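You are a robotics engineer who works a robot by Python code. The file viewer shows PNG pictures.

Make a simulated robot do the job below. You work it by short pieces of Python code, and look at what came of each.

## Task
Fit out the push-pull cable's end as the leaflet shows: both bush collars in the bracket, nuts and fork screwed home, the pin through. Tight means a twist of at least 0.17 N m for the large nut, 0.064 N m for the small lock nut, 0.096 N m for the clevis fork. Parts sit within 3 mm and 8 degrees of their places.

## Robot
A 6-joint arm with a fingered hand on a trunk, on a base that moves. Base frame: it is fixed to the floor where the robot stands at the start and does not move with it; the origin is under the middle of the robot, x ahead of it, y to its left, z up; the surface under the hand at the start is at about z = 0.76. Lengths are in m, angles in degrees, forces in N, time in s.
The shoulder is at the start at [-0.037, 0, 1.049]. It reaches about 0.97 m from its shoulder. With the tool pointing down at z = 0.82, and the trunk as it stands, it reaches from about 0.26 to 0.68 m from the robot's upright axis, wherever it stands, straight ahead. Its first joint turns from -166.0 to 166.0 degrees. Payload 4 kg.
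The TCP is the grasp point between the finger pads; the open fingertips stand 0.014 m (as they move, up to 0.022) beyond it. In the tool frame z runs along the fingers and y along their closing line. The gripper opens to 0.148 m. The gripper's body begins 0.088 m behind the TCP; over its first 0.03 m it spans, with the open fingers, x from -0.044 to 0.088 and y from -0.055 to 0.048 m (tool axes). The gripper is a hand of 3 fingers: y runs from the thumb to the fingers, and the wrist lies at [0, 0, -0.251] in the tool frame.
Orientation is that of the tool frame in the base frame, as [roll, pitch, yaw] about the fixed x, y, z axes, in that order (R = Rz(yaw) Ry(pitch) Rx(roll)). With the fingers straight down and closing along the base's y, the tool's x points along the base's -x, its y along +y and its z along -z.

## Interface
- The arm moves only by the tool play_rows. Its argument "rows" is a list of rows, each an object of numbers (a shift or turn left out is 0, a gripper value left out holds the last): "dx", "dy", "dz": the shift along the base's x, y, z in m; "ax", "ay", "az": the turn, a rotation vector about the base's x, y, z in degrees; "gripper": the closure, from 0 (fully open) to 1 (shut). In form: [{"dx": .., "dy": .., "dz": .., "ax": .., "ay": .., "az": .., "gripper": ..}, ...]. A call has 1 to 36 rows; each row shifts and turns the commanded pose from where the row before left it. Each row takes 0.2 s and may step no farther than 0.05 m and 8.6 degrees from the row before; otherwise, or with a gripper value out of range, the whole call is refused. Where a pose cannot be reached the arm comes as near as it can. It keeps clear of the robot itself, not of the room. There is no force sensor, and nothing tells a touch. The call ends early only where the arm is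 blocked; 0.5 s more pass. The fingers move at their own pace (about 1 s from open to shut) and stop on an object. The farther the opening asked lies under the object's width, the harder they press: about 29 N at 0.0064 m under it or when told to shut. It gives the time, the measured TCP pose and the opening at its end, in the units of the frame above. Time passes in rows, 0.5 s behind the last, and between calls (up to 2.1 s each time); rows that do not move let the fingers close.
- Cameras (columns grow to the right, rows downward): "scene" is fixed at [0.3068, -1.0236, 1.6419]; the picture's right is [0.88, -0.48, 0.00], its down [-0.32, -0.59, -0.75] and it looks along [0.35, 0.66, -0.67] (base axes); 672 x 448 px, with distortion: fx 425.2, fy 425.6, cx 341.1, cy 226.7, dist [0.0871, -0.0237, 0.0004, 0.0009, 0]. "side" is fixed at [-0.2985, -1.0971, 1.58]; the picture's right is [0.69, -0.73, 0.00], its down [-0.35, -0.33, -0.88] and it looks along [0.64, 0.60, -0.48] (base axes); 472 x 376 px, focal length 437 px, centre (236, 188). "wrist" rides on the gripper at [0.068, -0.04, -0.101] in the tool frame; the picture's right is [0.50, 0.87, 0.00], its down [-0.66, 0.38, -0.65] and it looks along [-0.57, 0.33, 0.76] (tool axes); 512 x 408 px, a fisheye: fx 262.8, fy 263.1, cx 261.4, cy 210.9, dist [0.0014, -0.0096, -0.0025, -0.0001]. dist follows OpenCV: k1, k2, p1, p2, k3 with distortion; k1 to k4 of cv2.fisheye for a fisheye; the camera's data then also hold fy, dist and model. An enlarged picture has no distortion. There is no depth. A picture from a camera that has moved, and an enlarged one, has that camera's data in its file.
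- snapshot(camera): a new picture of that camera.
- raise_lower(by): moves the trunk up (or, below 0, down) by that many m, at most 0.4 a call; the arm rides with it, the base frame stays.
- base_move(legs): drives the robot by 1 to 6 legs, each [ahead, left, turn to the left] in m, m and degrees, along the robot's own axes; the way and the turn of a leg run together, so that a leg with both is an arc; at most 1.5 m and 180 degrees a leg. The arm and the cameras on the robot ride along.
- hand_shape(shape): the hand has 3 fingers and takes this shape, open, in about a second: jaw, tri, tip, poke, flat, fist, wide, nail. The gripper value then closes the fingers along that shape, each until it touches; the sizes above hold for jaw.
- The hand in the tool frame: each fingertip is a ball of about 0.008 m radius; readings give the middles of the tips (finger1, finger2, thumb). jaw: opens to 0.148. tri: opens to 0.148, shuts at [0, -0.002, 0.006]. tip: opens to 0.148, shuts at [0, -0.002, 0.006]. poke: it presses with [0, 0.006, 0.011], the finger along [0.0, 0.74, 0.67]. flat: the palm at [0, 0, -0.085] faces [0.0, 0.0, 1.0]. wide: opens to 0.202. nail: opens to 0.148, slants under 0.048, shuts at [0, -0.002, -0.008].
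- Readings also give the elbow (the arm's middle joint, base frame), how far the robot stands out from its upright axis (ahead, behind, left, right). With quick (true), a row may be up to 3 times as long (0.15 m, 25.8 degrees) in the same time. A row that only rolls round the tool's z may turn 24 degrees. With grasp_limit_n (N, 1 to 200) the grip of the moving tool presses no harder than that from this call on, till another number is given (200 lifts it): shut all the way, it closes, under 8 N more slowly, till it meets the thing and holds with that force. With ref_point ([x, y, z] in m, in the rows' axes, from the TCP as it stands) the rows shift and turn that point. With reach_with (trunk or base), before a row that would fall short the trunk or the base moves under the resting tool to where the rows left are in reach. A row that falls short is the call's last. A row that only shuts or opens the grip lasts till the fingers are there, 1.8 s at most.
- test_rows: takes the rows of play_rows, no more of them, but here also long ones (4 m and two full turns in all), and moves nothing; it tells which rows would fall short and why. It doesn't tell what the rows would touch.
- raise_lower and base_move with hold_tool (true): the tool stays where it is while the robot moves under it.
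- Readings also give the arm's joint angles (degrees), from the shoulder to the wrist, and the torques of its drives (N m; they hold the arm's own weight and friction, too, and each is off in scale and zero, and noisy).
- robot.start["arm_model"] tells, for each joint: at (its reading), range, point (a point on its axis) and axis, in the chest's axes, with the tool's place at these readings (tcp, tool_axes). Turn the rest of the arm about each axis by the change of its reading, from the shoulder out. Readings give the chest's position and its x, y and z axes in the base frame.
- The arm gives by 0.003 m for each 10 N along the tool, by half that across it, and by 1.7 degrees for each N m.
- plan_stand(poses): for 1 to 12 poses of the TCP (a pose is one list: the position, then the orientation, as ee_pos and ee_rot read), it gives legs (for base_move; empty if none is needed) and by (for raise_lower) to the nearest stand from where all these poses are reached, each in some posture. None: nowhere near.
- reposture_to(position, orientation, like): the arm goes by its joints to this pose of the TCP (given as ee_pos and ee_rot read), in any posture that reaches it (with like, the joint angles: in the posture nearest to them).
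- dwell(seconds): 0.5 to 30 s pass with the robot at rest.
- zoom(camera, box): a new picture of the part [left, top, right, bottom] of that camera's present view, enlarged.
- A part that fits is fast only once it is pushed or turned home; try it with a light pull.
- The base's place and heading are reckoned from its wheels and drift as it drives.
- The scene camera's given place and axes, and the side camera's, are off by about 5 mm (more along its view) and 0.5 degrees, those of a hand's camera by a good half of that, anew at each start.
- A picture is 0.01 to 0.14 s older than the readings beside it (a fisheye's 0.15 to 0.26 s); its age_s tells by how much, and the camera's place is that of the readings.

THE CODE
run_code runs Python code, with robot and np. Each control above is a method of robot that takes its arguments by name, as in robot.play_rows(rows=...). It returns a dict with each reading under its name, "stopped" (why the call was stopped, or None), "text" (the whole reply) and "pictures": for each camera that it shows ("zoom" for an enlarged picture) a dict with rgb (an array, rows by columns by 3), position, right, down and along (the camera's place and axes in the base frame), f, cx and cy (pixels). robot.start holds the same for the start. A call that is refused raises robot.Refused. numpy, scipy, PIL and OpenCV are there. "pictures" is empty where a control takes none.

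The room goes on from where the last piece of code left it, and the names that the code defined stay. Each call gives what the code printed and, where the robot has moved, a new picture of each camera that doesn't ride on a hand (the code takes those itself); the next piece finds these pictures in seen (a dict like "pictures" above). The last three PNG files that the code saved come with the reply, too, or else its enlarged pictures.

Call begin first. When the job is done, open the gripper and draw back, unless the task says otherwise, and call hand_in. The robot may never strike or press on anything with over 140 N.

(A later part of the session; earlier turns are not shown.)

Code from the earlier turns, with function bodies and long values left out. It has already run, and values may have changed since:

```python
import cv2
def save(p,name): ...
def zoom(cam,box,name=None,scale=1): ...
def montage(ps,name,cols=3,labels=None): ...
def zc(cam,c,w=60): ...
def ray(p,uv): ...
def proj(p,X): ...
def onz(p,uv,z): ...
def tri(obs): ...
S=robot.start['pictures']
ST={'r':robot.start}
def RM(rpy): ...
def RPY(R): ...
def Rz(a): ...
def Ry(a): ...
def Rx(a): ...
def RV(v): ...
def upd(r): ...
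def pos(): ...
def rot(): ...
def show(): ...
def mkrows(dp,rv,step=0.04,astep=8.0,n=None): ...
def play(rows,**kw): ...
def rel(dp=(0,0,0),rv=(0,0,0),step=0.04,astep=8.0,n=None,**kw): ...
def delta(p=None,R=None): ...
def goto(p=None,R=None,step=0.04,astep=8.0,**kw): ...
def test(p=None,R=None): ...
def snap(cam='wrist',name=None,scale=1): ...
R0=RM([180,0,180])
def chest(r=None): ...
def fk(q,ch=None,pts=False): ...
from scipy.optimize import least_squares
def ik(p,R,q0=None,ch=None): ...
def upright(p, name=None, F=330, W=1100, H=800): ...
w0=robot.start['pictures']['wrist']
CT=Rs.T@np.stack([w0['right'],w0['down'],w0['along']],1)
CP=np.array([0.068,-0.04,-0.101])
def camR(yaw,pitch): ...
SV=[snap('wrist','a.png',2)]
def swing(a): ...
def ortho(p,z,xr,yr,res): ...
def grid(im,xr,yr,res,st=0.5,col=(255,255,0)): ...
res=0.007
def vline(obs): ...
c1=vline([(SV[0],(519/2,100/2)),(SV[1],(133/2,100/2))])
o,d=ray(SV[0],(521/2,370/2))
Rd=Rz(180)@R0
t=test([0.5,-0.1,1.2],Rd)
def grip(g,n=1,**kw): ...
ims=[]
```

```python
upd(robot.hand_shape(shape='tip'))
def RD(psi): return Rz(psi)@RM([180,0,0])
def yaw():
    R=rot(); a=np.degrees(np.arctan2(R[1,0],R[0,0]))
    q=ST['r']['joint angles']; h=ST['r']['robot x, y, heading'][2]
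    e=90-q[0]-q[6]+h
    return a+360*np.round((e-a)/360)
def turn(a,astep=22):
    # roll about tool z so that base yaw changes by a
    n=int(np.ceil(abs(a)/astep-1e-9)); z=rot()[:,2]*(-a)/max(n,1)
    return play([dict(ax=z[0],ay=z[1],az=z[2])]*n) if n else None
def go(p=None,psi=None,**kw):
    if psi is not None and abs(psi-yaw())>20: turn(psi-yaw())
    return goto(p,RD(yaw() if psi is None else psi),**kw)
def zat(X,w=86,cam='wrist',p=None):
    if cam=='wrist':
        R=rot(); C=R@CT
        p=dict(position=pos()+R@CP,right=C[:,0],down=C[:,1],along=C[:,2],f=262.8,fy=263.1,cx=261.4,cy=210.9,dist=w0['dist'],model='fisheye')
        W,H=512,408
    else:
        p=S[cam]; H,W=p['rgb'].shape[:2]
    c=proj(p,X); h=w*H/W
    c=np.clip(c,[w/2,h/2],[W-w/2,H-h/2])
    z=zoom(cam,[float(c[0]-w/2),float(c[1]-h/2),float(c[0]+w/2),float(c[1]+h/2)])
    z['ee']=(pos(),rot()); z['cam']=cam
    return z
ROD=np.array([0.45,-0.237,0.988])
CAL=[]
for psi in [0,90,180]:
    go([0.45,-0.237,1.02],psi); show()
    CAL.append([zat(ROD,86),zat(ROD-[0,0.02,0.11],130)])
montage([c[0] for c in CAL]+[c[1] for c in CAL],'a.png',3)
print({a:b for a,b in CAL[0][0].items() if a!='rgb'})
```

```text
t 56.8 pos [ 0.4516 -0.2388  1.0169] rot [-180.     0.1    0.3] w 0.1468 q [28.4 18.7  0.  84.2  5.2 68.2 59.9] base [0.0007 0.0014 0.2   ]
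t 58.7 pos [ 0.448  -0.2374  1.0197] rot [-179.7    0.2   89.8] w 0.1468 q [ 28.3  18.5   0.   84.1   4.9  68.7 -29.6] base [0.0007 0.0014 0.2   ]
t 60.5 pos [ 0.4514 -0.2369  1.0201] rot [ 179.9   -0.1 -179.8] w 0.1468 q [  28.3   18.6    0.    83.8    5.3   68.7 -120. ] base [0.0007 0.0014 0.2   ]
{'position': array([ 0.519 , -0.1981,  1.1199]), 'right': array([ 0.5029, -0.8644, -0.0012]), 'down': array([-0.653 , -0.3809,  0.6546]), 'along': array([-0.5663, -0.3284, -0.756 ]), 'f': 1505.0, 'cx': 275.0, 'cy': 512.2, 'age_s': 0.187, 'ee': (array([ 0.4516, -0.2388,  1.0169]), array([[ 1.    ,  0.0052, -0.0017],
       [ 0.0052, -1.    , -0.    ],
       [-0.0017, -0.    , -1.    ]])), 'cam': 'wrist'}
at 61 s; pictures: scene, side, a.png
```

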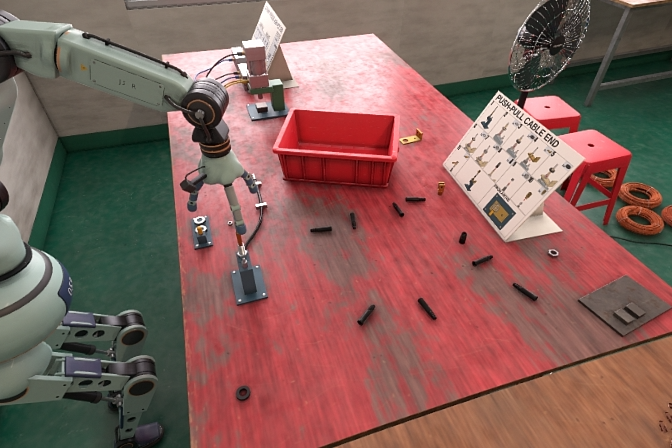

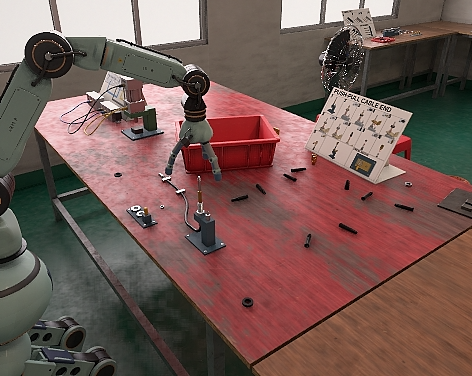

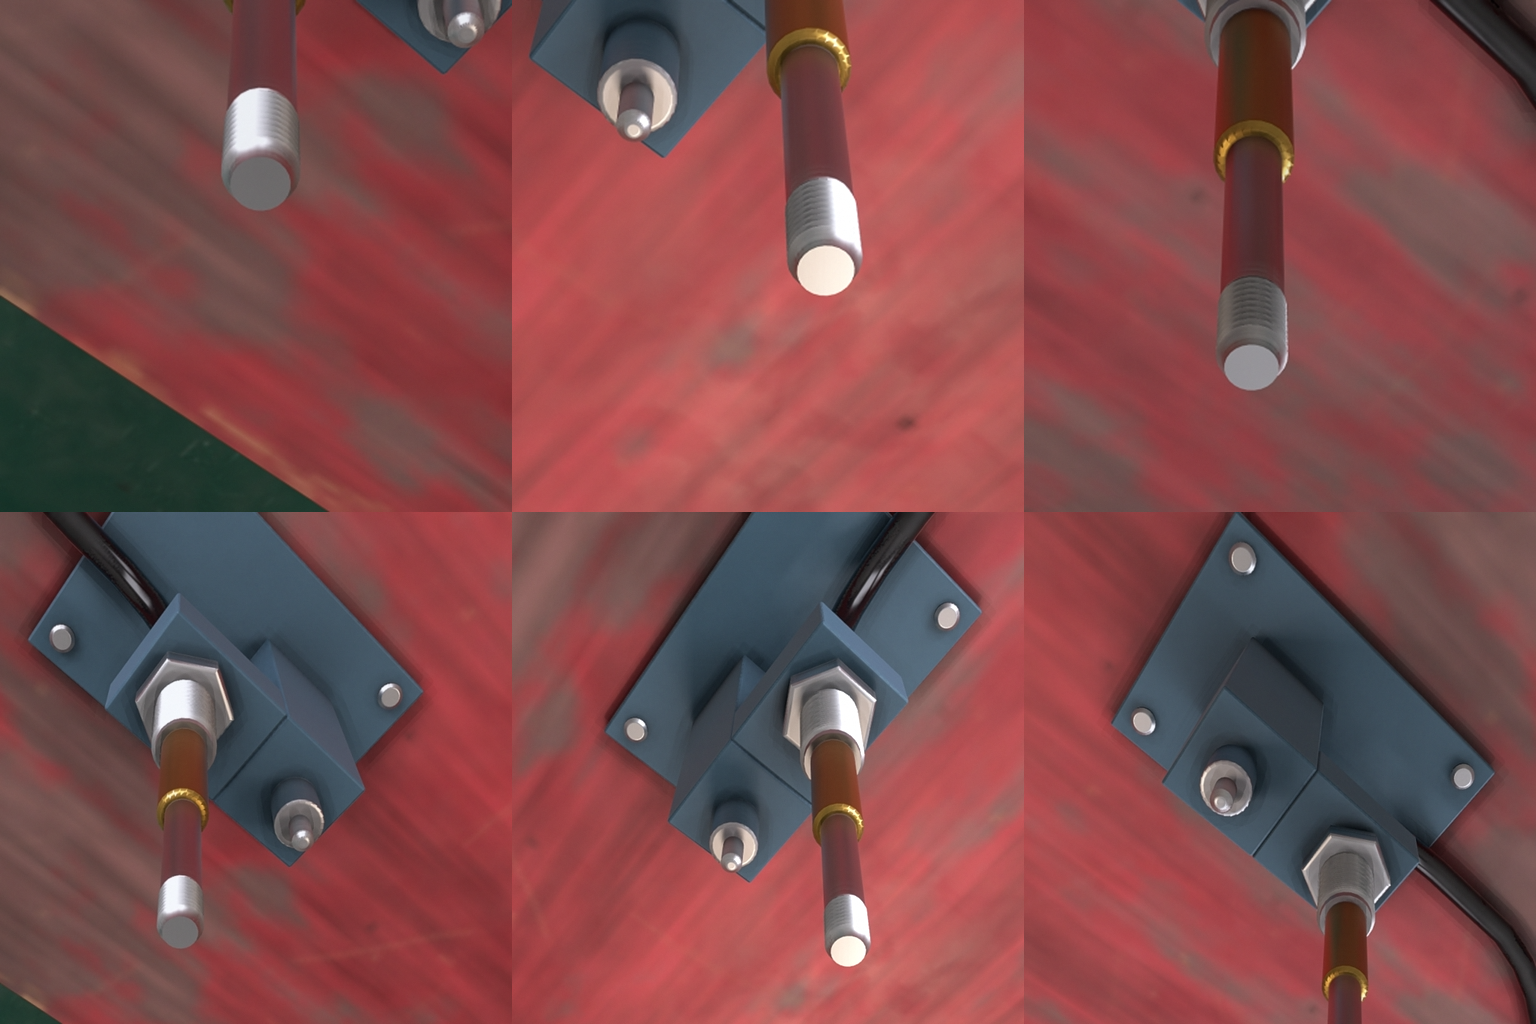

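```python
from scipy.ndimage import map_coordinates, gaussian_filter
def basis(n):
    n=np.array(n,float); n/=np.linalg.norm(n); a=np.cross(n,[1,0,0] if abs(n[0])<0.9 else [0,1,0]); a/=np.linalg.norm(a); return a,np.cross(n,a),n
def circ(c,r,n=(0,0,1),N=90,th=None):
    a,b,n=basis(n); t=np.linspace(0,2*np.pi,N,endpoint=False) if th is None else th
    return np.array(c)+r*(np.cos(t)[:,None]*a+np.sin(t)[:,None]*b)
def onplane(p,uv,c,n):
    o,d=ray(p,uv); n=np.array(n); return o+d*((np.array(c)-o)@n)/(d@n)
def fitcirc(p,c,r,n=(0,0,1),win=5,fixr=False,iters=3,sig=0.8):
    """fit a circle lying in the plane (c,n) to the colour edges of picture p"""
    im=gaussian_filter(np.asarray(p['rgb']).astype(float),(sig,sig,0)); a,b,n=basis(n); c=np.array(c,float)
    for it in range(iters):
        U=proj(p,circ(c,r,n)); T=np.roll(U,-1,0)-np.roll(U,1,0); Nn=np.stack([T[:,1],-T[:,0]],1); Nn/=np.linalg.norm(Nn,axis=1)[:,None]
        w=win if it==0 else max(2,win/2); s=np.arange(-w-1,w+1.01,0.25)
        Q=U[:,None]+s[None,:,None]*Nn[:,None]
        V=np.stack([map_coordinates(im[...,k],[Q[...,1],Q[...,0]],order=1,mode='nearest') for k in range(3)],-1)
        G=np.linalg.norm(V[:,4:]-V[:,:-4],axis=2); k=G.argmax(1); g=G.max(1); E=U+s[2:-2][k][:,None]*Nn
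        ok=(k>0)&(k<G.shape[1]-1)&(g>3)
        P=np.array([onplane(p,e,c,n) for e in E[ok]])-c; xy=np.stack([P@a,P@b],1)*1000; wt=np.minimum(g[ok]/15,1)
        px=np.linalg.norm(c-p['position'])/p['f']*1000
        f=lambda x:wt*(np.linalg.norm(xy-x[:2],axis=1)-(r*1000 if fixr else x[2]))
        so=least_squares(f,[0,0,r*1000],loss='cauchy',f_scale=px*0.7)
        c=c+(so.x[0]*a+so.x[1]*b)/1000; r=r if fixr else so.x[2]/1000
    return c,r,float(np.median(abs(so.fun))/px)
def draw(p,curves=(),pts=(),scale=1,col=(0,255,0)):
    im=np.asarray(p['rgb']).astype(np.uint8).copy()
    if scale!=1: im=cv2.resize(im,None,fx=scale,fy=scale,interpolation=cv2.INTER_CUBIC)
    for C in curves:
        for u in np.atleast_2d(proj(p,C)):
            u=(u+.5)*scale-.5
            if np.all(np.abs(u)<5000): cv2.circle(im,(int(round(u[0])),int(round(u[1]))),0,col,-1)
    for X in pts:
        u=(proj(p,X)+.5)*scale-.5
        if np.all(np.abs(u)<5000): cv2.drawMarker(im,(int(round(u[0])),int(round(u[1]))),(0,255,255),cv2.MARKER_CROSS,9,1)
    return im
X,e=tri([(CAL[0][0],(260,183)),(CAL[1][0],(826-512,271)),(CAL[2][0],(1252-1024,367))]); print('rod',X,e)
L={'rod':X}
L['dow']=tri([(CAL[0][1],(303,844-512)),(CAL[1][1],(731-512,865-512)),(CAL[2][1],(1223-1024,803-512))])[0]
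L['b1']=tri([(CAL[0][1],(390,695-512)),(CAL[2][1],(1143-1024,721-512))])[0]
L['b2']=tri([(CAL[0][1],(61,638-512)),(CAL[1][1],(948-512,617-512)),(CAL[2][1],(1463-1024,776-512))])[0]
print(L)
print(tri([(CAL[0][1],(390,695-512)),(CAL[2][1],(1242-1024,558-512))]),tri([(CAL[1][1],(636-512,730-512)),(CAL[2][1],(1143-1024,721-512))]))
for p_,psi in [([0.45,-0.237,1.01],225),([0.46,-0.22,1.08],135),([0.42,-0.25,1.06],45),([0.45,-0.237,1.01],-45),([0.47,-0.26,1.07],-90)]:
    go(p_,psi); show()
    CAL.append([zat(X,86),zat(X-[0,0.02,0.15],150)])
montage([c[1] for c in CAL[3:]],'a.png',3)
```

```text
rod [ 0.4584 -0.2329  0.993 ] [1.36, 1.3, 1.49]
{'rod': array([ 0.4584, -0.2329,  0.993 ]), 'dow': array([ 0.4509, -0.2718,  0.9001]), 'b1': array([ 0.4764, -0.3039,  0.7871]), 'b2': array([ 0.4508, -0.2037,  0.8481])}
(array([ 0.4467, -0.3156,  0.6938]), [23.74, 23.74]) (array([ 0.4319, -0.2802,  0.8782]), [25.13, 25.13])
t 62.2 pos [ 0.4486 -0.2354  1.01  ] rot [-179.7   -0.2 -135.1] w 0.1468 q [  28.    18.4    0.    85.9    4.9   66.4 -164.4] base [0.0007 0.0014 0.2   ]
t 64.5 pos [ 0.4593 -0.2182  1.0784] rot [-179.9    0.3  134.9] w 0.1468 q [ 26.5  16.4   0.   77.1   4.6  77.1 -72.1] base [0.0007 0.0014 0.2   ]
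t 66.8 pos [ 0.4206 -0.2489  1.0596] rot [180.   0.  45.] w 0.1468 q [31.7 13.8  0.  85.   5.6 72.5 12. ] base [0.0007 0.0014 0.2   ]
t 69.1 pos [ 0.4504 -0.2366  1.008 ] rot [179.9   0.2 -45. ] w 0.1468 q [ 28.1  19.1   0.   85.2   5.3  67.  105.2] base [0.0007 0.0014 0.2   ]
t 70.9 pos [ 0.4706 -0.2615  1.0697] rot [179.7   0.  -89.8] w 0.1468 q [ 30.2  21.9   0.   70.3   5.2  79.1 149. ] base [0.0007 0.0014 0.2   ]
at 71 s; pictures: scene, side, a.png
```

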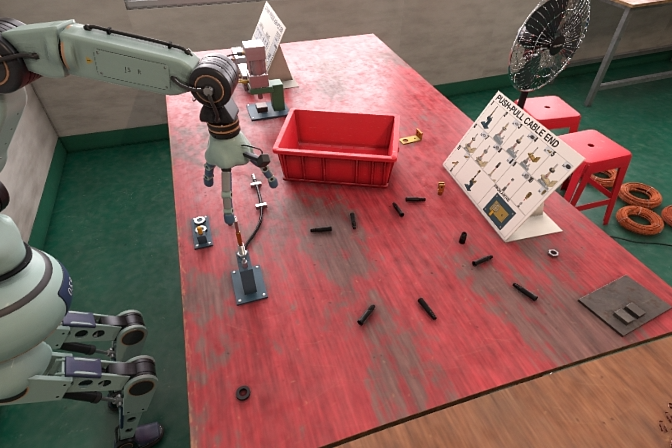

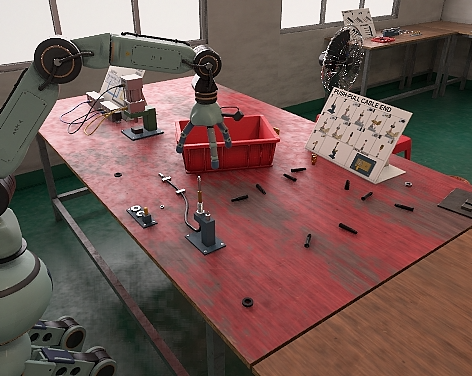

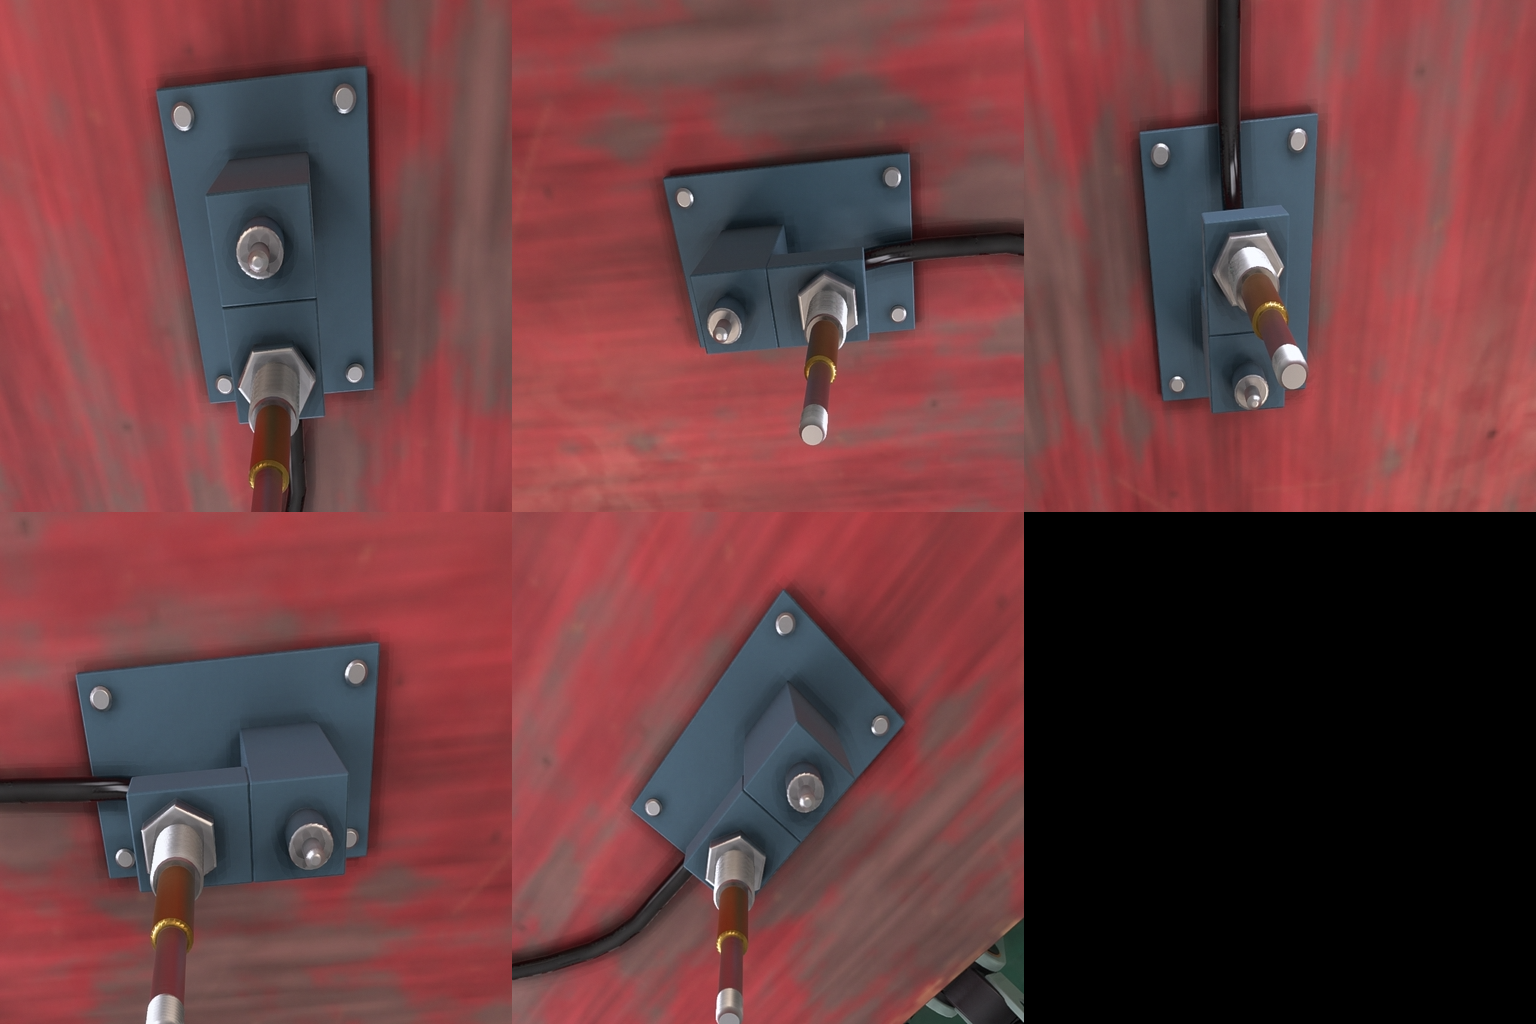

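```python
clicks={0:[(390,183),(61,126)],1:[(124,218),(436,105)],2:[(119,209),(218,46),(439,264)],
3:[(182,117),(344,99),(223,385),(355,373)],4:[(172,198),(380,177),(386,314)],5:[(136,154),(274,139),(153,384)],6:[(100,186),(356,160),(124,346)],7:[(273,111),(368,213),(141,295)]}
OBS=[]
for k,cl in clicks.items():
    p=CAL[k][1]
    for uv in cl:
        P=onz(p,uv,0.785); nm='b'+('N' if P[1]>-0.255 else 'S')+('E' if P[0]>0.455 else 'W')
        c,r,e=fitcirc(p,P,0.0028,win=2.5)
        OBS.append((k,p,nm,proj(p,c))); print(k,nm,P,round(r*1000,2),proj(p,c)-uv)
rodc={0:(260,183),1:(314,271),2:(228,367)}
ims=[]
for k in range(8):
    p=CAL[k][0]
    P=onz(p,rodc[k],0.993) if k in rodc else X
    c,r,e=fitcirc(p,P,0.0031,win=(5 if k in rodc else 14),fixr=k not in rodc); c,r,e=fitcirc(p,c,0.0031,win=4)
    print(k,c,r,e); OBS.append((k,p,'rod',proj(p,c))); ims.append(draw(p,[circ(c,r)]))
montage(ims,'a.png',4)
```

```text
0 bSE [ 0.4756 -0.3036  0.785 ] 3.18 [0.3969 1.6947]
0 bNW [ 0.4343 -0.1973  0.785 ] 3.17 [0.3377 1.0311]
1 bSW [ 0.4149 -0.2965  0.785 ] 3.15 [-0.7591  0.9103]
1 bNE [ 0.491  -0.2102  0.785 ] 3.2 [-0.8255  0.3954]
2 bSE [ 0.4776 -0.3051  0.785 ] 3.18 [-1.1834  1.0761]
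2 bSW [ 0.4192 -0.2947  0.785 ] 3.15 [-1.0127  1.3571]
2 bNW [ 0.4364 -0.1986  0.785 ] 3.32 [-0.4841  1.9514]
3 bSE [ 0.4768 -0.3057  0.785 ] 3.47 [-0.4092  0.8172]
3 bSW [ 0.4185 -0.2953  0.785 ] 3.21 [-0.3782 -0.4582]
3 bNE [ 0.4944 -0.2103  0.785 ] 3.31 [0.994  0.4555]
3 bNW [ 0.4355 -0.1999  0.785 ] 3.34 [-0.8609  1.1864]
4 bSW [ 0.4175 -0.2962  0.785 ] 3.15 [-0.825   1.0013]
4 bNW [ 0.4349 -0.199   0.785 ] 3.7 [0.5743 0.2906]
4 bNE [ 0.494  -0.2098  0.785 ] 3.48 [0.2377 0.6635]
5 bNW [ 0.4317 -0.1983  0.785 ] 3.64 [ 0.4768 -0.5071]
5 bNE [ 0.4908 -0.2088  0.785 ] 3.54 [0.1177 0.1831]
5 bSW [ 0.4145 -0.2951  0.785 ] 3.67 [ 0.105  -0.2983]
6 bNE [ 0.4957 -0.2063  0.785 ] 3.56 [-0.8109 -0.3468]
6 bSE [ 0.4785 -0.3016  0.785 ] 3.21 [0.1584 0.8107]
6 bNW [ 0.4378 -0.1957  0.785 ] 3.56 [-0.5158 -0.3667]
7 bSE [ 0.4783 -0.3068  0.785 ] 3.64 [-1.2029  1.3649]
7 bSW [ 0.4193 -0.2962  0.785 ] 3.62 [-0.9806  0.6188]
7 bNE [ 0.4955 -0.2099  0.785 ] 3.48 [-0.8325  0.8635]
0 [ 0.4588 -0.2313  0.993 ] 0.0031704122642011246 0.45702388019596046
1 [ 0.4571 -0.2334  0.993 ] 0.002875782100264846 0.12796418344888041
2 [ 0.4599 -0.2335  0.993 ] 0.0028306169859119924 0.19082944866207222
3 [ 0.4585 -0.2345  0.993 ] 0.0027915557600934316 0.16892681235226015
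4 [ 0.4602 -0.2343  0.993 ] 0.0028997781002343 0.16370575391206477
5 [ 0.456  -0.2332  0.993 ] 0.002879889178372777 0.12355280185707623
6 [ 0.4621 -0.231   0.993 ] 0.003169982117421044 0.49115437324634037
7 [ 0.4604 -0.2333  0.993 ] 0.0029063012449206515 0.18846888585498336
at 71 s; pictures: none, as the robot has not moved
```

```python
OBS=[]
for k,cl in clicks.items():
    p=CAL[k][1]
    for uv in cl:
        P=onz(p,uv,0.785); nm='b'+('N' if P[1]>-0.255 else 'S')+('E' if P[0]>0.455 else 'W')
        OBS.append((k,p,nm,np.array(uv,float)-0.3))
ims=[]
for k in range(8):
    p=CAL[k][0]
    P=onz(p,rodc[k],0.993) if k in rodc else X
    c,r,e=fitcirc(p,P,0.00287,win=(3 if k in rodc else 14),fixr=True); c,r,e=fitcirc(p,c,0.00287,win=2.5)
    print(k,c,r,e); OBS.append((k,p,'rod',proj(p,c))); ims.append(draw(p,[circ(c,r)]))
montage(ims,'a.png',4)
def corr(p,x):
    C=np.stack([p['right'],p['down'],p['along']],1)
    q=dict(p); q['position']=np.array(p['position'])+C@(np.array(x[:3])/1000); C2=C@RV(x[3:6])
    q['right'],q['down'],q['along']=C2[:,0],C2[:,1],C2[:,2]; return q
names=['rod','bNE','bNW','bSE','bSW']
L0=np.array([X,[0.493,-0.209,0.785],[0.435,-0.198,0.785],[0.477,-0.305,0.785],[0.417,-0.296,0.785]])*1000
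def res(x):
    Lm=x[6:21].reshape(5,3)/1000; N=x[21:].reshape(8,6); out=[]
    for k,p,nm,uv in OBS:
        q=corr(p,x[:6]+N[k]); out+=list((proj(q,Lm[names.index(nm)])-uv)/0.5)
    return np.r_[out,x[:3]/3,x[3:6]/0.35,(N[:,:3]/0.25).ravel(),(N[:,3:]/0.07).ravel()]
so=least_squares(res,np.r_[np.zeros(6),L0.ravel(),np.zeros(48)])
cov=np.linalg.inv(so.jac.T@so.jac); sd=np.sqrt(np.diag(cov))
print(so.x[:6],sd[:6]); print(so.x[6:21].reshape(5,3),sd[6:21]); print(so.x[21:].reshape(8,6)); print(np.std(so.fun[:2*len(OBS)])*0.5)
```

```text
0 [ 0.4585 -0.2315  0.993 ] 0.0028209489440100075 0.18312918620911503
1 [ 0.4571 -0.2334  0.993 ] 0.002875833438030632 0.13601655009505248
2 [ 0.4599 -0.2335  0.993 ] 0.0028318511180258016 0.17993680612334628
3 [ 0.4585 -0.2345  0.993 ] 0.002790924305351978 0.16291846741197177
4 [ 0.4602 -0.2343  0.993 ] 0.00289879786926892 0.1685826374438959
5 [ 0.456  -0.2332  0.993 ] 0.00287913955191487 0.11698862442799618
Traceback (most recent call last):
  File "code18", line 12, in <module>
    c,r,e=fitcirc(p,P,0.00287,win=(3 if k in rodc else 14),fixr=True); c,r,e=fitcirc(p,c,0.00287,win=2.5)
                                                                             ~~~~~~~^^^^^^^^^^^^^^^^^^^^^
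  File "code16", line 20, in fitcirc
    P=np.array([onplane(p,e,c,n) for e in E[ok]])-c; xy=np.stack([P@a,P@b],1)*1000; wt=np.minimum(g[ok]/15,1)
      ~~~~~~~~~~~~~~~~~~~~~~~~~~~~~~~~~~~~~~~~~~~^~
ValueError: operands could not be broadcast together with shapes (0,) (3,)
at 71 s; pictures: none, as the robot has not moved
```

```python
montage([CAL[6][0],CAL[7][0]],'a.png',2)
```

```text
at 71 s; pictures: a.png
```

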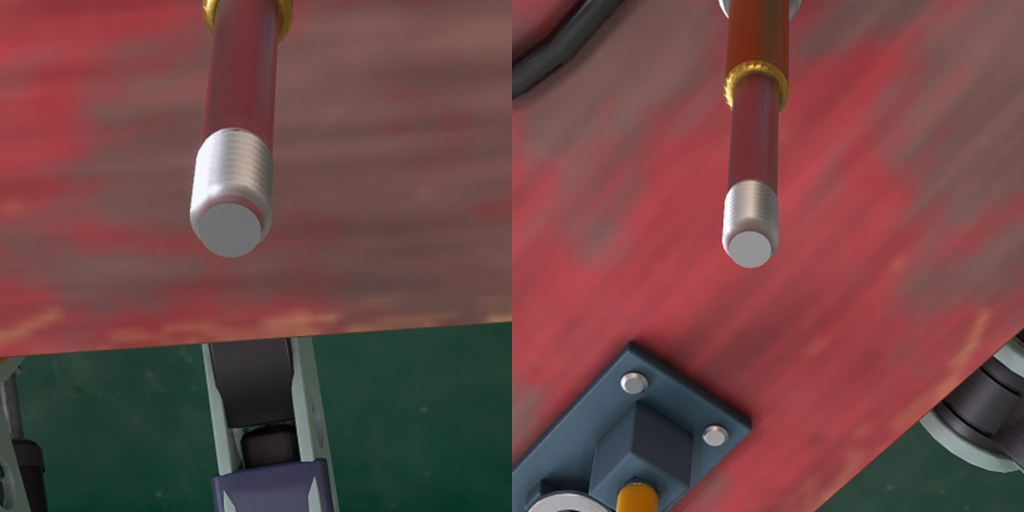

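```python
rodc.update({6:(230,230),7:(238,249)})
for k in [6,7]:
    p=CAL[k][0]; P=onz(p,rodc[k],0.993)
    c,r,e=fitcirc(p,P,0.00287,win=3,fixr=True); c,r,e=fitcirc(p,c,0.00287,win=2.5)
    print(k,c,r,e); OBS.append((k,p,'rod',proj(p,c)))
def corr(p,x):
    C=np.stack([p['right'],p['down'],p['along']],1)
    q=dict(p); q['position']=np.array(p['position'])+C@(np.array(x[:3])/1000); C2=C@RV(x[3:6])
    q['right'],q['down'],q['along']=C2[:,0],C2[:,1],C2[:,2]; return q
names=['rod','bNE','bNW','bSE','bSW']
L0=np.array([X,[0.493,-0.209,0.785],[0.435,-0.198,0.785],[0.477,-0.305,0.785],[0.417,-0.296,0.785]])*1000
def res(x):
    Lm=x[6:21].reshape(5,3)/1000; N=x[21:].reshape(8,6); out=[]
    for k,p,nm,uv in OBS:
        q=corr(p,x[:6]+N[k]); out+=list((proj(q,Lm[names.index(nm)])-uv)/0.5)
    return np.r_[out,x[:3]/3,x[3:6]/0.35,(N[:,:3]/0.25).ravel(),(N[:,3:]/0.07).ravel()]
so=least_squares(res,np.r_[np.zeros(6),L0.ravel(),np.zeros(48)])
cov=np.linalg.inv(so.jac.T@so.jac); sd=np.sqrt(np.diag(cov))
print(so.x[:6],sd[:6]); print(so.x[6:21].reshape(5,3),sd[6:21]); print(so.x[21:].reshape(8,6)); print(np.std(so.fun[:2*len(OBS)])*0.5)
```

```text
6 [ 0.4616 -0.2309  0.993 ] 0.0027627441311184066 0.19450321015792985
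7 [ 0.4604 -0.2333  0.993 ] 0.0029040257088391182 0.1794013094496901
[ 1.9228 -3.7536 -3.5407  0.0649 -0.2174  0.4258] [0.3952 1.9828 2.2854 0.0982 0.17   0.1961]
[[ 459.4944 -232.482   983.0592]
 [ 497.0254 -206.9475  758.7655]
 [ 434.0242 -195.0474  758.0935]
 [ 477.585  -310.1388  758.215 ]
 [ 414.5418 -298.321   759.7156]] [0.135  0.135  3.065  0.374  0.3599 3.8497 0.3097 0.3481 3.8286 0.4091 0.4859 3.8105 0.4012 0.4267 3.8602]
[[ 0.1028 -0.3232 -0.0424  0.0537 -0.0794 -0.0473]
 [-0.0381 -0.1719  0.0942  0.0765  0.1567  0.1265]
 [ 0.0487 -0.6158 -0.0958  0.1556 -0.0777 -0.0924]
 [-1.0002  0.5164 -0.1317 -0.042  -0.006   0.1215]
 [ 0.5131 -0.3468  0.0445 -0.0722  0.0427 -0.0479]
 [-0.1416  0.1441  0.0071 -0.0156 -0.0894 -0.0274]
 [ 0.8123  0.5899  0.0816 -0.0883  0.1505 -0.0082]
 [-0.2836  0.1813  0.018  -0.0652 -0.1061 -0.0077]]
0.3397940087653567
at 71 s; pictures: none, as the robot has not moved
```

```python
def dwell(s=0.5): return upd(robot.dwell(seconds=s))
X=np.array([0.4595,-0.2325,0.983]); XC=so.x[:6].copy()
def rodfit(p,P,win=12):
    c,r,e=fitcirc(p,P,0.00305,win=win,fixr=True); c,r,e=fitcirc(p,c,0.00305,win=2.5); return c,r,e
go([0.4595,-0.2325,1.02],90)
for i in range(4):
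    p=corr(zat(X,86),XC); c,r,e=rodfit(p,X); show(); print(p['position'],p['along'],proj(p,c),c,r,e)
    dwell(0.5)
for d in [(0.001,0,0),(0.001,0,0),(0,0.001,0),(0,0.001,0),(-0.002,0,0),(0,-0.002,0),(0,0,0.001),(0,0,-0.001)]:
    rel(d); dwell(0.5); p=corr(zat(X,86),XC); c,r,e=rodfit(p,X); print(d,pos(),ST['r']['ee_rot'],c,r,round(e,2))
```

```text
t 74.1 pos [ 0.4591 -0.232   1.0187] rot [-179.6    0.    90.1] w 0.1468 q [ 27.2  19.5   0.   82.4   4.8  69.4 -28.5] base [0.0007 0.0014 0.2   ]
[ 0.4181 -0.1587  1.1224] [ 0.3182 -0.569  -0.7582] [229.6811 282.8825] [ 0.4568 -0.2323  0.983 ] 0.0030402798456739153 0.19187348941606666
t 74.6 pos [ 0.4593 -0.2322  1.019 ] rot [-179.6    0.    90.1] w 0.1468 q [ 27.2  19.5   0.   82.3   4.8  69.4 -28.6] base [0.0007 0.0014 0.2   ]
[ 0.4183 -0.159   1.1227] [ 0.3183 -0.5684 -0.7586] [233.1534 293.9227] [ 0.4578 -0.2333  0.983 ] 0.00304901103643201 0.1488194369358764
t 75.1 pos [ 0.4594 -0.2322  1.019 ] rot [-179.6    0.    90.1] w 0.1468 q [ 27.2  19.5   0.   82.3   4.8  69.4 -28.6] base [0.0007 0.0014 0.2   ]
[ 0.4184 -0.159   1.1227] [ 0.3183 -0.5684 -0.7586] [233.7946 293.9995] [ 0.4579 -0.2332  0.983 ] 0.0030532549972266247 0.1502148519722271
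t 75.6 pos [ 0.4594 -0.2322  1.019 ] rot [-179.6    0.    90.1] w 0.1468 q [ 27.2  19.5   0.   82.3   4.8  69.4 -28.6] base [0.0007 0.0014 0.2   ]
[ 0.4184 -0.159   1.1228] [ 0.3183 -0.5684 -0.7586] [233.6835 294.1129] [ 0.4579 -0.2333  0.983 ] 0.003057338512149596 0.13999820159449516
(0.001, 0, 0) [ 0.46   -0.234   1.0183] [-179.6, 0.0, 90.1] [ 0.4588 -0.233   0.983 ] 0.0030844264541083225 0.14
(0.001, 0, 0) [ 0.4619 -0.2321  1.0193] [-179.6, 0.0, 90.1] [ 0.4595 -0.2311  0.983 ] 0.003027462060485404 0.02
(0, 0.001, 0) [ 0.4618 -0.2317  1.0192] [-179.6, 0.0, 90.1] [ 0.4583 -0.2316  0.983 ] 0.003019223083472213 0.15
(0, 0.001, 0) [ 0.4615 -0.2311  1.0197] [-179.6, 0.0, 90.1] [ 0.459 -0.233  0.983] 0.003029127692916104 0.21
(-0.002, 0, 0) [ 0.4595 -0.23    1.0191] [-179.6, -0.1, 90.0] [ 0.4576 -0.2315  0.983 ] 0.003019749912836112 0.14
(0, -0.002, 0) [ 0.4601 -0.2325  1.0199] [-179.6, -0.1, 90.0] [ 0.458  -0.2331  0.983 ] 0.003053612095460144 0.19
(0, 0, 0.001) [ 0.4601 -0.2325  1.0199] [-179.6, -0.1, 90.0] [ 0.458 -0.233  0.983] 0.003041758769743085 0.15
(0, 0, -0.001) [ 0.4601 -0.2325  1.0199] [-179.6, -0.1, 90.0] [ 0.458 -0.233  0.983] 0.0030435113850878067 0.13
at 84 s; pictures: scene, side, 152_zoom.png, 155_zoom.png, 158_zoom.png
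```

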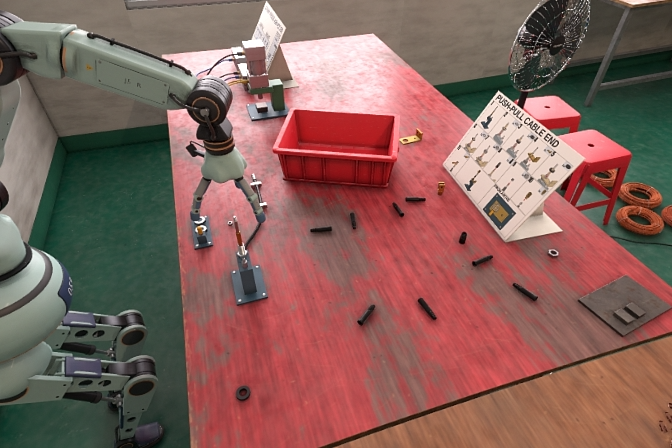

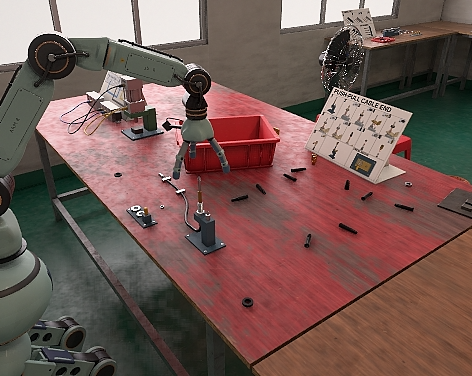

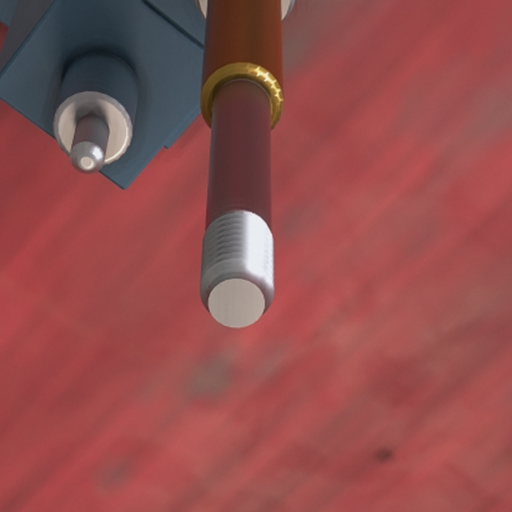

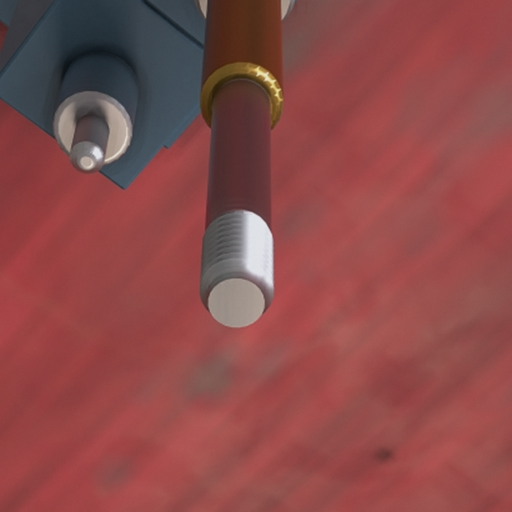

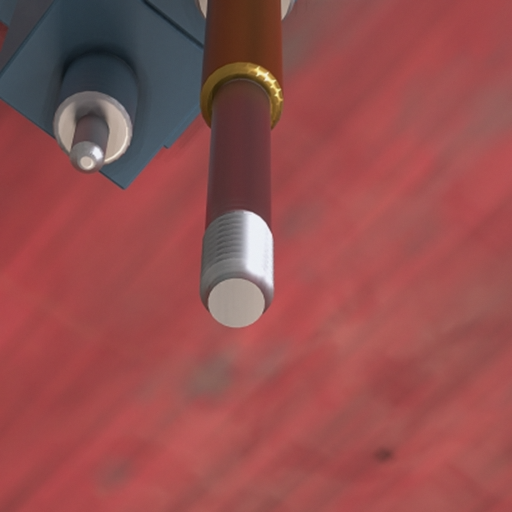

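```python
def gray(p): return cv2.cvtColor(np.asarray(p['rgb']).astype(np.uint8),cv2.COLOR_RGB2GRAY).astype(np.float32)
def track(p0,p1,uv,h=20,s=25):
    u,v=int(round(uv[0])),int(round(uv[1])); A=np.asarray(p0['rgb']).astype(np.float32)[v-h:v+h+1,u-h:u+h+1]
    u1=int(round(u-p0['cx']+p1['cx'])); v1=int(round(v-p0['cy']+p1['cy']))
    B=np.asarray(p1['rgb']).astype(np.float32); y0=max(0,v1-h-s); x0=max(0,u1-h-s); B=B[y0:v1+h+s+1,x0:u1+h+s+1]
    M=cv2.matchTemplate(B,A,cv2.TM_CCOEFF_NORMED); _,mx,_,(i,j)=cv2.minMaxLoc(M)
    d=lambda a,b,c:0.5*(a-c)/(a-2*b+c)
    di=d(*M[j,i-1:i+2]) if 0<i<M.shape[1]-1 else 0; dj=d(*M[j-1:j+2,i]) if 0<j<M.shape[0]-1 else 0
    return np.array([x0+i+di+h+uv[0]-u,y0+j+dj+h+uv[1]-v]),mx
H0=pos()+[0,0,0.10]
a0=zat(H0,112,'scene'); b0=zat(H0,79,'side'); ua=proj(a0,H0); ub=proj(b0,H0)
def handpos():
    a=zat(H0,112,'scene'); b=zat(H0,79,'side')
    va,m1=track(a0,a,ua,55); vb,m2=track(b0,b,ub,55)
    return (tri([(a,va),(b,vb)])[0]-H0)*1000
P0=pos(); F0=fk(ST['r']['joint angles'])[0]; cum=np.zeros(3)
for d in [(.5,0,0)]*6+[(-.5,0,0)]*6+[(0,.5,0)]*5+[(0,-.5,0)]*5+[(0,0,.5)]*5+[(0,0,-.5)]*6:
    rel(np.array(d)/1000); dwell(0.5); cum+=d
    print(cum,np.round(handpos(),2),np.round((pos()-P0)*1000,1),np.round((fk(ST['r']['joint angles'])[0]-F0)*1000,1),ST['r']['ee_rot'])
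montage([a0,b0],'a.png',2)
```

```text
[0.5 0.  0. ] [ 0.03  0.02 -0.04] [0. 0. 0.] [0. 0. 0.] [-179.6, -0.1, 90.0]
[1. 0. 0.] [ 1.06 -0.21 -0.25] [1.2 0.7 0.2] [ 0.6 -0.3  0.2] [-179.6, -0.1, 90.0]
[1.5 0.  0. ] [ 0.97 -0.28 -0.17] [1.2 0.8 0.3] [ 0.6 -0.3  0.2] [-179.6, -0.1, 90.0]
[2. 0. 0.] [ 2.04 -0.49 -0.4 ] [ 1.  -0.5  0.6] [ 1.7 -0.8  0.1] [-179.6, -0.1, 90.0]
[2.5 0.  0. ] [ 2.   -0.51 -0.37] [ 0.9 -0.5  0.6] [ 1.7 -0.8  0.1] [-179.6, -0.1, 90.0]
[3. 0. 0.] [ 3.01 -1.2  -0.86] [ 2.5 -0.7 -1.1] [ 2.5 -1.4 -1.3] [-179.6, -0.1, 90.0]
[2.5 0.  0. ] [ 2.03 -0.87 -0.73] [ 1.4  0.8 -1.4] [ 2.  -1.  -0.5] [-179.6, -0.1, 90.0]
[2. 0. 0.] [ 2.06 -0.89 -0.74] [ 1.4  0.8 -1.5] [ 2.  -1.  -0.5] [-179.6, -0.1, 90.0]
[1.5 0.  0. ] [ 1.2  -1.82 -0.19] [ 1.4  0.8 -1.5] [ 2.  -1.  -0.5] [-179.6, -0.1, 90.0]
[1. 0. 0.] [ 1.2  -1.84 -0.19] [ 1.4  0.8 -1.5] [ 2.  -1.  -0.5] [-179.6, -0.1, 90.0]
[0.5 0.  0. ] [ 0.24 -1.55 -0.04] [-0.6  0.1 -0.7] [ 0.8 -0.5 -1.3] [-179.6, -0.1, 90.0]
[0. 0. 0.] [-0.68 -1.26  0.14] [-0.7  0.9 -0.6] [ 0.2 -0.2 -0.6] [-179.6, -0.1, 90.0]
[0.  0.5 0. ] [-0.63 -1.28  0.11] [-0.7  0.9 -0.7] [ 0.2 -0.2 -0.6] [-179.6, -0.1, 90.0]
[0. 1. 0.] [-0.63 -1.28  0.11] [-0.7  0.9 -0.7] [ 0.2 -0.2 -0.6] [-179.6, -0.1, 90.0]
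[0.  1.5 0. ] [ 0.2   0.13 -0.39] [-1.2  1.9 -0.7] [ 0.6  0.7 -0.7] [-179.6, -0.1, 90.0]
[0. 2. 0.] [ 0.19  0.12 -0.38] [-1.3  1.9 -0.7] [ 0.6  0.7 -0.7] [-179.6, -0.1, 90.0]
[0.  2.5 0. ] [-0.83  0.37 -0.19] [-1.4  1.1  0.6] [-1.   1.4 -1.5] [-179.6, -0.1, 90.0]
[0. 2. 0.] [-0.75  0.42 -0.25] [-1.3  1.1  0.5] [-1.   1.4 -1.5] [-179.6, -0.1, 90.0]
[0.  1.5 0. ] [-0.73  0.43 -0.26] [-1.3  1.1  0.5] [-1.   1.4 -1.5] [-179.6, -0.1, 90.0]
[0. 1. 0.] [ 0.29  0.2  -0.46] [-0.5  1.8 -1.2] [ 0.6  0.7 -0.7] [-179.6, -0.1, 90.0]
[0.  0.5 0. ] [-0.58 -1.19  0.04] [-2.2 -0.1 -0.5] [-0.3  0.  -1.2] [-179.6, -0.1, 90.0]
[0. 0. 0.] [-0.62 -1.23  0.08] [-2.2 -0.1 -0.5] [-0.3  0.  -1.2] [-179.6, -0.1, 90.0]
[0.  0.  0.5] [-0.62 -1.22  0.08] [-2.2 -0.1 -0.5] [-0.3  0.  -1.2] [-179.6, -0.1, 90.0]
[0. 0. 1.] [ 0.22  0.2  -0.19] [-0.8  1.2 -0.1] [-0.5  0.2 -0.6] [-179.6, -0.1, 90.0]
[0.  0.  1.5] [ 0.31  0.44 -0.14] [-0.2  0.1  1.4] [-0.4  0.2  0. ] [-179.6, -0.1, 90.0]
[0. 0. 2.] [-0.24 -0.31  1.6 ] [-1.2  2.3  1.1] [-0.1  0.2  1.5] [-179.6, -0.1, 90.0]
[0.  0.  2.5] [-0.17 -0.25  1.53] [-1.2  2.2  1. ] [-0.1  0.2  1.5] [-179.6, -0.1, 90.0]
[0. 0. 2.] [-0.2  -0.28  1.56] [-1.2  2.2  1.1] [-0.1  0.2  1.5] [-179.6, -0.1, 90.0]
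[0.  0.  1.5] [0.19 0.34 0.01] [-0.5  1.2  1.3] [-0.4  0.2  0. ] [-179.6, -0.1, 90.0]
[0. 0. 1.] [0.16 0.31 0.04] [-0.5  1.1  1.3] [-0.4  0.2  0. ] [-179.6, -0.1, 90.0]
[0.  0.  0.5] [ 1.2   0.1  -0.17] [-0.5  0.3  1.1] [ 0.8 -0.3  0.8] [-179.6, -0.1, 90.0]
[0. 0. 0.] [ 0.5  -1.09 -0.1 ] [-1.   0.  -1.1] [ 0.4 -0.3 -1.3] [-179.6, -0.1, 90.0]
[ 0.   0.  -0.5] [ 0.1  -2.07  0.04] [ 0.7 -0.5  0.2] [ 0.4 -1.4 -1.3] [-179.6, -0.1, 90.0]
at 113 s; pictures: scene, side, a.png
```

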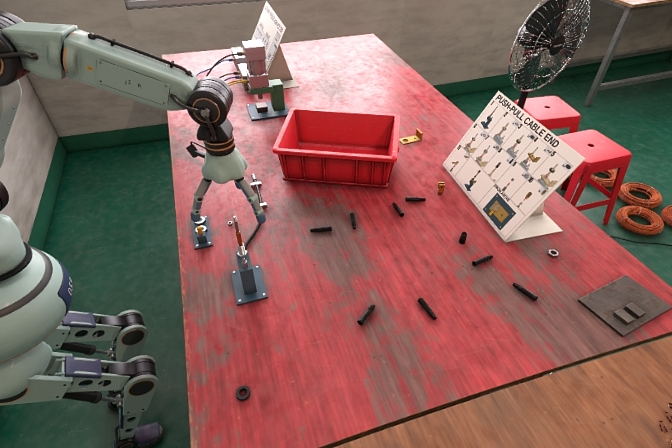

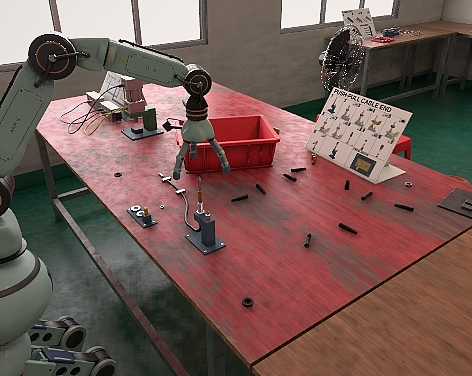

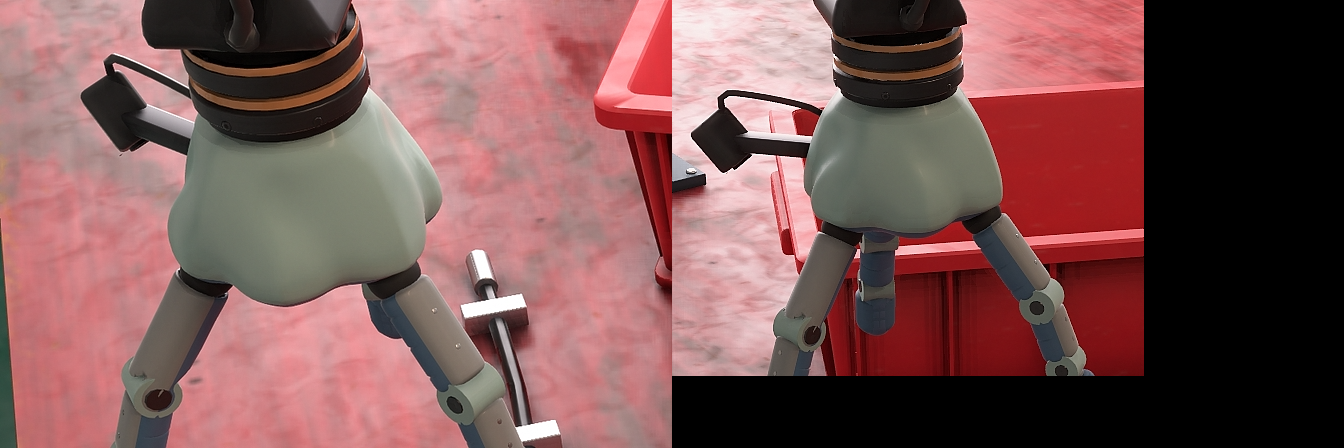

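```python
def search(p,curves,rng=25,cap=12,sig=1.0):
    """best 2D shift of a set of projected closed curves"""
    im=gaussian_filter(np.asarray(p['rgb']).astype(np.float32),(sig,sig,0)); gy,gx=np.gradient(im,axis=(0,1))
    H,W=im.shape[:2]; s=np.arange(-rng,rng+1); Sc=np.zeros((len(s),len(s)))
    for C in curves:
        U=proj(p,C); T=np.gradient(U,axis=0); Nn=np.stack([T[:,1],-T[:,0]],1); Nn/=np.linalg.norm(Nn,axis=1)[:,None]+1e-9
        for u,n in zip(U,Nn):
            xs=np.clip(int(round(u[0]))+s,0,W-1); ys=np.clip(int(round(u[1]))+s,0,H-1)
            g=np.linalg.norm(gx[np.ix_(ys,xs)]*n[0]+gy[np.ix_(ys,xs)]*n[1],axis=2); Sc+=np.minimum(g,cap)
    j,i=np.unravel_index(Sc.argmax(),Sc.shape); return np.array([s[i],s[j]],float),Sc.max()/sum(len(C) for C in curves)/cap
def findc(p,c,r,n=(0,0,1),rng=25,fixr=False,cap=12):
    sh,sc=search(p,[circ(c,r,n)],rng,cap); c=onplane(p,proj(p,c)+sh,c,n)
    c,r,e=fitcirc(p,c,r,n,win=2.5,fixr=fixr); return c,r,round(sc,2)
def blob(p,P,h=22):
    u=proj(p,P); im=np.asarray(p['rgb']).astype(float); H,W=im.shape[:2]
    if not(h<u[0]<W-h and h<u[1]<H-h): return None
    x0,y0=int(u[0])-h,int(u[1])-h; A=im[y0:y0+2*h+1,x0:x0+2*h+1]
    m=((A[...,0]>0.88*A[...,2])&(A[...,0]<1.25*A[...,2])&(A[...,0]>85)).astype(np.uint8)
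    m=cv2.morphologyEx(m,cv2.MORPH_OPEN,np.ones((3,3))); m=cv2.morphologyEx(m,cv2.MORPH_CLOSE,np.ones((3,3)))
    n,lab,st,ce=cv2.connectedComponentsWithStats(m)
    ex=np.pi*(0.0037*p['f']/((P-p['position'])@p['along']))**2
    best=[(np.linalg.norm(ce[i]-h),i) for i in range(1,n) if 0.5*ex<st[i,4]<1.5*ex and st[i,0]>0 and st[i,1]>0 and st[i,0]+st[i,2]<2*h and st[i,1]+st[i,3]<2*h]
    if not best: return None
    return ce[min(best)[1]]+[x0,y0]
LM=so.x[6:21].reshape(5,3)/1000
CAL2=[]
poses=[((0.46,-0.232,1.02),90,(0,0)),((0.46,-0.232,1.03),60,(18,0)),((0.50,-0.20,1.04),20,(0,-18)),((0.44,-0.23,1.03),-30,(-18,0)),((0.43,-0.26,1.09),-80,(0,0)),((0.46,-0.232,1.02),-80,(0,15)),
((0.46,-0.232,1.02),0,(0,0)),((0.46,-0.27,1.08),100,(-15,0)),((0.46,-0.232,1.03),150,(0,-18)),((0.46,-0.232,1.02),200,(0,0)),((0.47,-0.22,1.04),220,(15,0)),((0.49,-0.24,1.1),170,(0,12))]
for p_,psi,tl in poses:
    if abs(psi-yaw())>20: turn(psi-yaw())
    goto(p_,RV([tl[0],tl[1],0])@RD(psi)); dwell(0.6)
    CAL2.append([zat(X,86),zat(LM[1:].mean(0),140)])
OB2=[]; ims=[]
for k,(pa,pb) in enumerate(CAL2):
    q=corr(pa,XC); c,r,sc=findc(q,X,0.00305,rng=45); OB2.append((k,pa,'rod',proj(q,c))); print(k,c,r,sc,end=' ')
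    q=corr(pb,XC); pts=[]
    for nm,P in zip(names[1:],LM[1:]):
        u=blob(q,P)
        if u is not None: OB2.append((k,pb,nm,u)); pts.append(onz(q,u,P[2])); print(nm,np.round(u-proj(q,P),1),end=' ')
    print(); ims.append(draw(q,pts=pts))
montage(ims,'a.png',4)
```

```text
0 [ 0.4585 -0.2315  0.983 ] 0.0030303786660318085 1.0 bNE [ 0.5 -2.9] bNW [ 0.2 -3.8] bSW [ 0.1 -3.5] 
1 [ 0.4608 -0.2313  0.983 ] 0.0030376891972897567 1.0 bNE [ 3.3 -3.5] bNW [ 2.5 -3.9] bSE [ 2.5 -2. ] bSW [ 2.6 -3.4] 
2 [ 0.4585 -0.2317  0.983 ] 0.0030391083353906606 0.84 bNE [-3.5  0.7] bNW [-3.8  1.1] bSE [-2.3  0.8] 
3 [ 0.4607 -0.2342  0.983 ] 0.0030384547387867435 0.99 bNW [ 3.8 -5. ] bSE [ 5.5 -5.5] 
4 [ 0.4604 -0.2343  0.983 ] 0.0030359814990827878 0.99 bNE [-0.1 -4.3] bNW [ 1.5 -1.7] 
5 [ 0.4597 -0.2331  0.983 ] 0.0030557371216659154 0.9 
6 [ 0.4602 -0.2316  0.983 ] 0.003032268872245639 0.87 bNW [-0.6 -2.4] bSE [ 0.9 -1.9] 
7 [ 0.4593 -0.2301  0.983 ] 0.0030146593831280417 1.0 
8 [ 0.4585 -0.2313  0.983 ] 0.0030407391651167304 1.0 bNE [4.8 0.1] bSE [ 1.  -1.3] 
9 [ 0.4581 -0.2325  0.983 ] 0.003054553321772538 1.0 bNW [ 3.8 -1.6] 
10 [ 0.458  -0.2342  0.983 ] 0.0030503642215604127 1.0 bNE [ 1.7 -6.6] bNW [ 3.6 -5.7] 
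11 [ 0.4581 -0.2327  0.983 ] 0.0030458836392520425 0.97 bNE [ 0.7 -2.8] bNW [ 1.3 -3.7] bSE [ 0.1 -2.9]
at 142 s; pictures: scene, side
```

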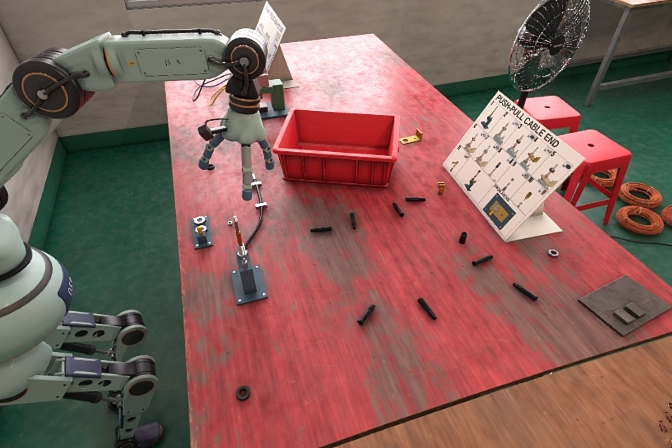

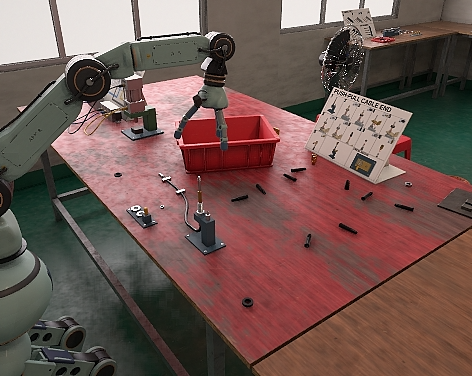

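```python
go([0.42,-0.05,1.1],150); dwell()
FS=[zat([0.452,-0.237,0.96],112,'scene'),zat([0.452,-0.25,0.79],112,'scene'),zat([0.452,-0.237,0.95],79,'side'),zat([0.452,-0.25,0.80],79,'side')]
montage(FS,'a.png',2)
```

```text
at 144 s; pictures: scene, side, a.png
```

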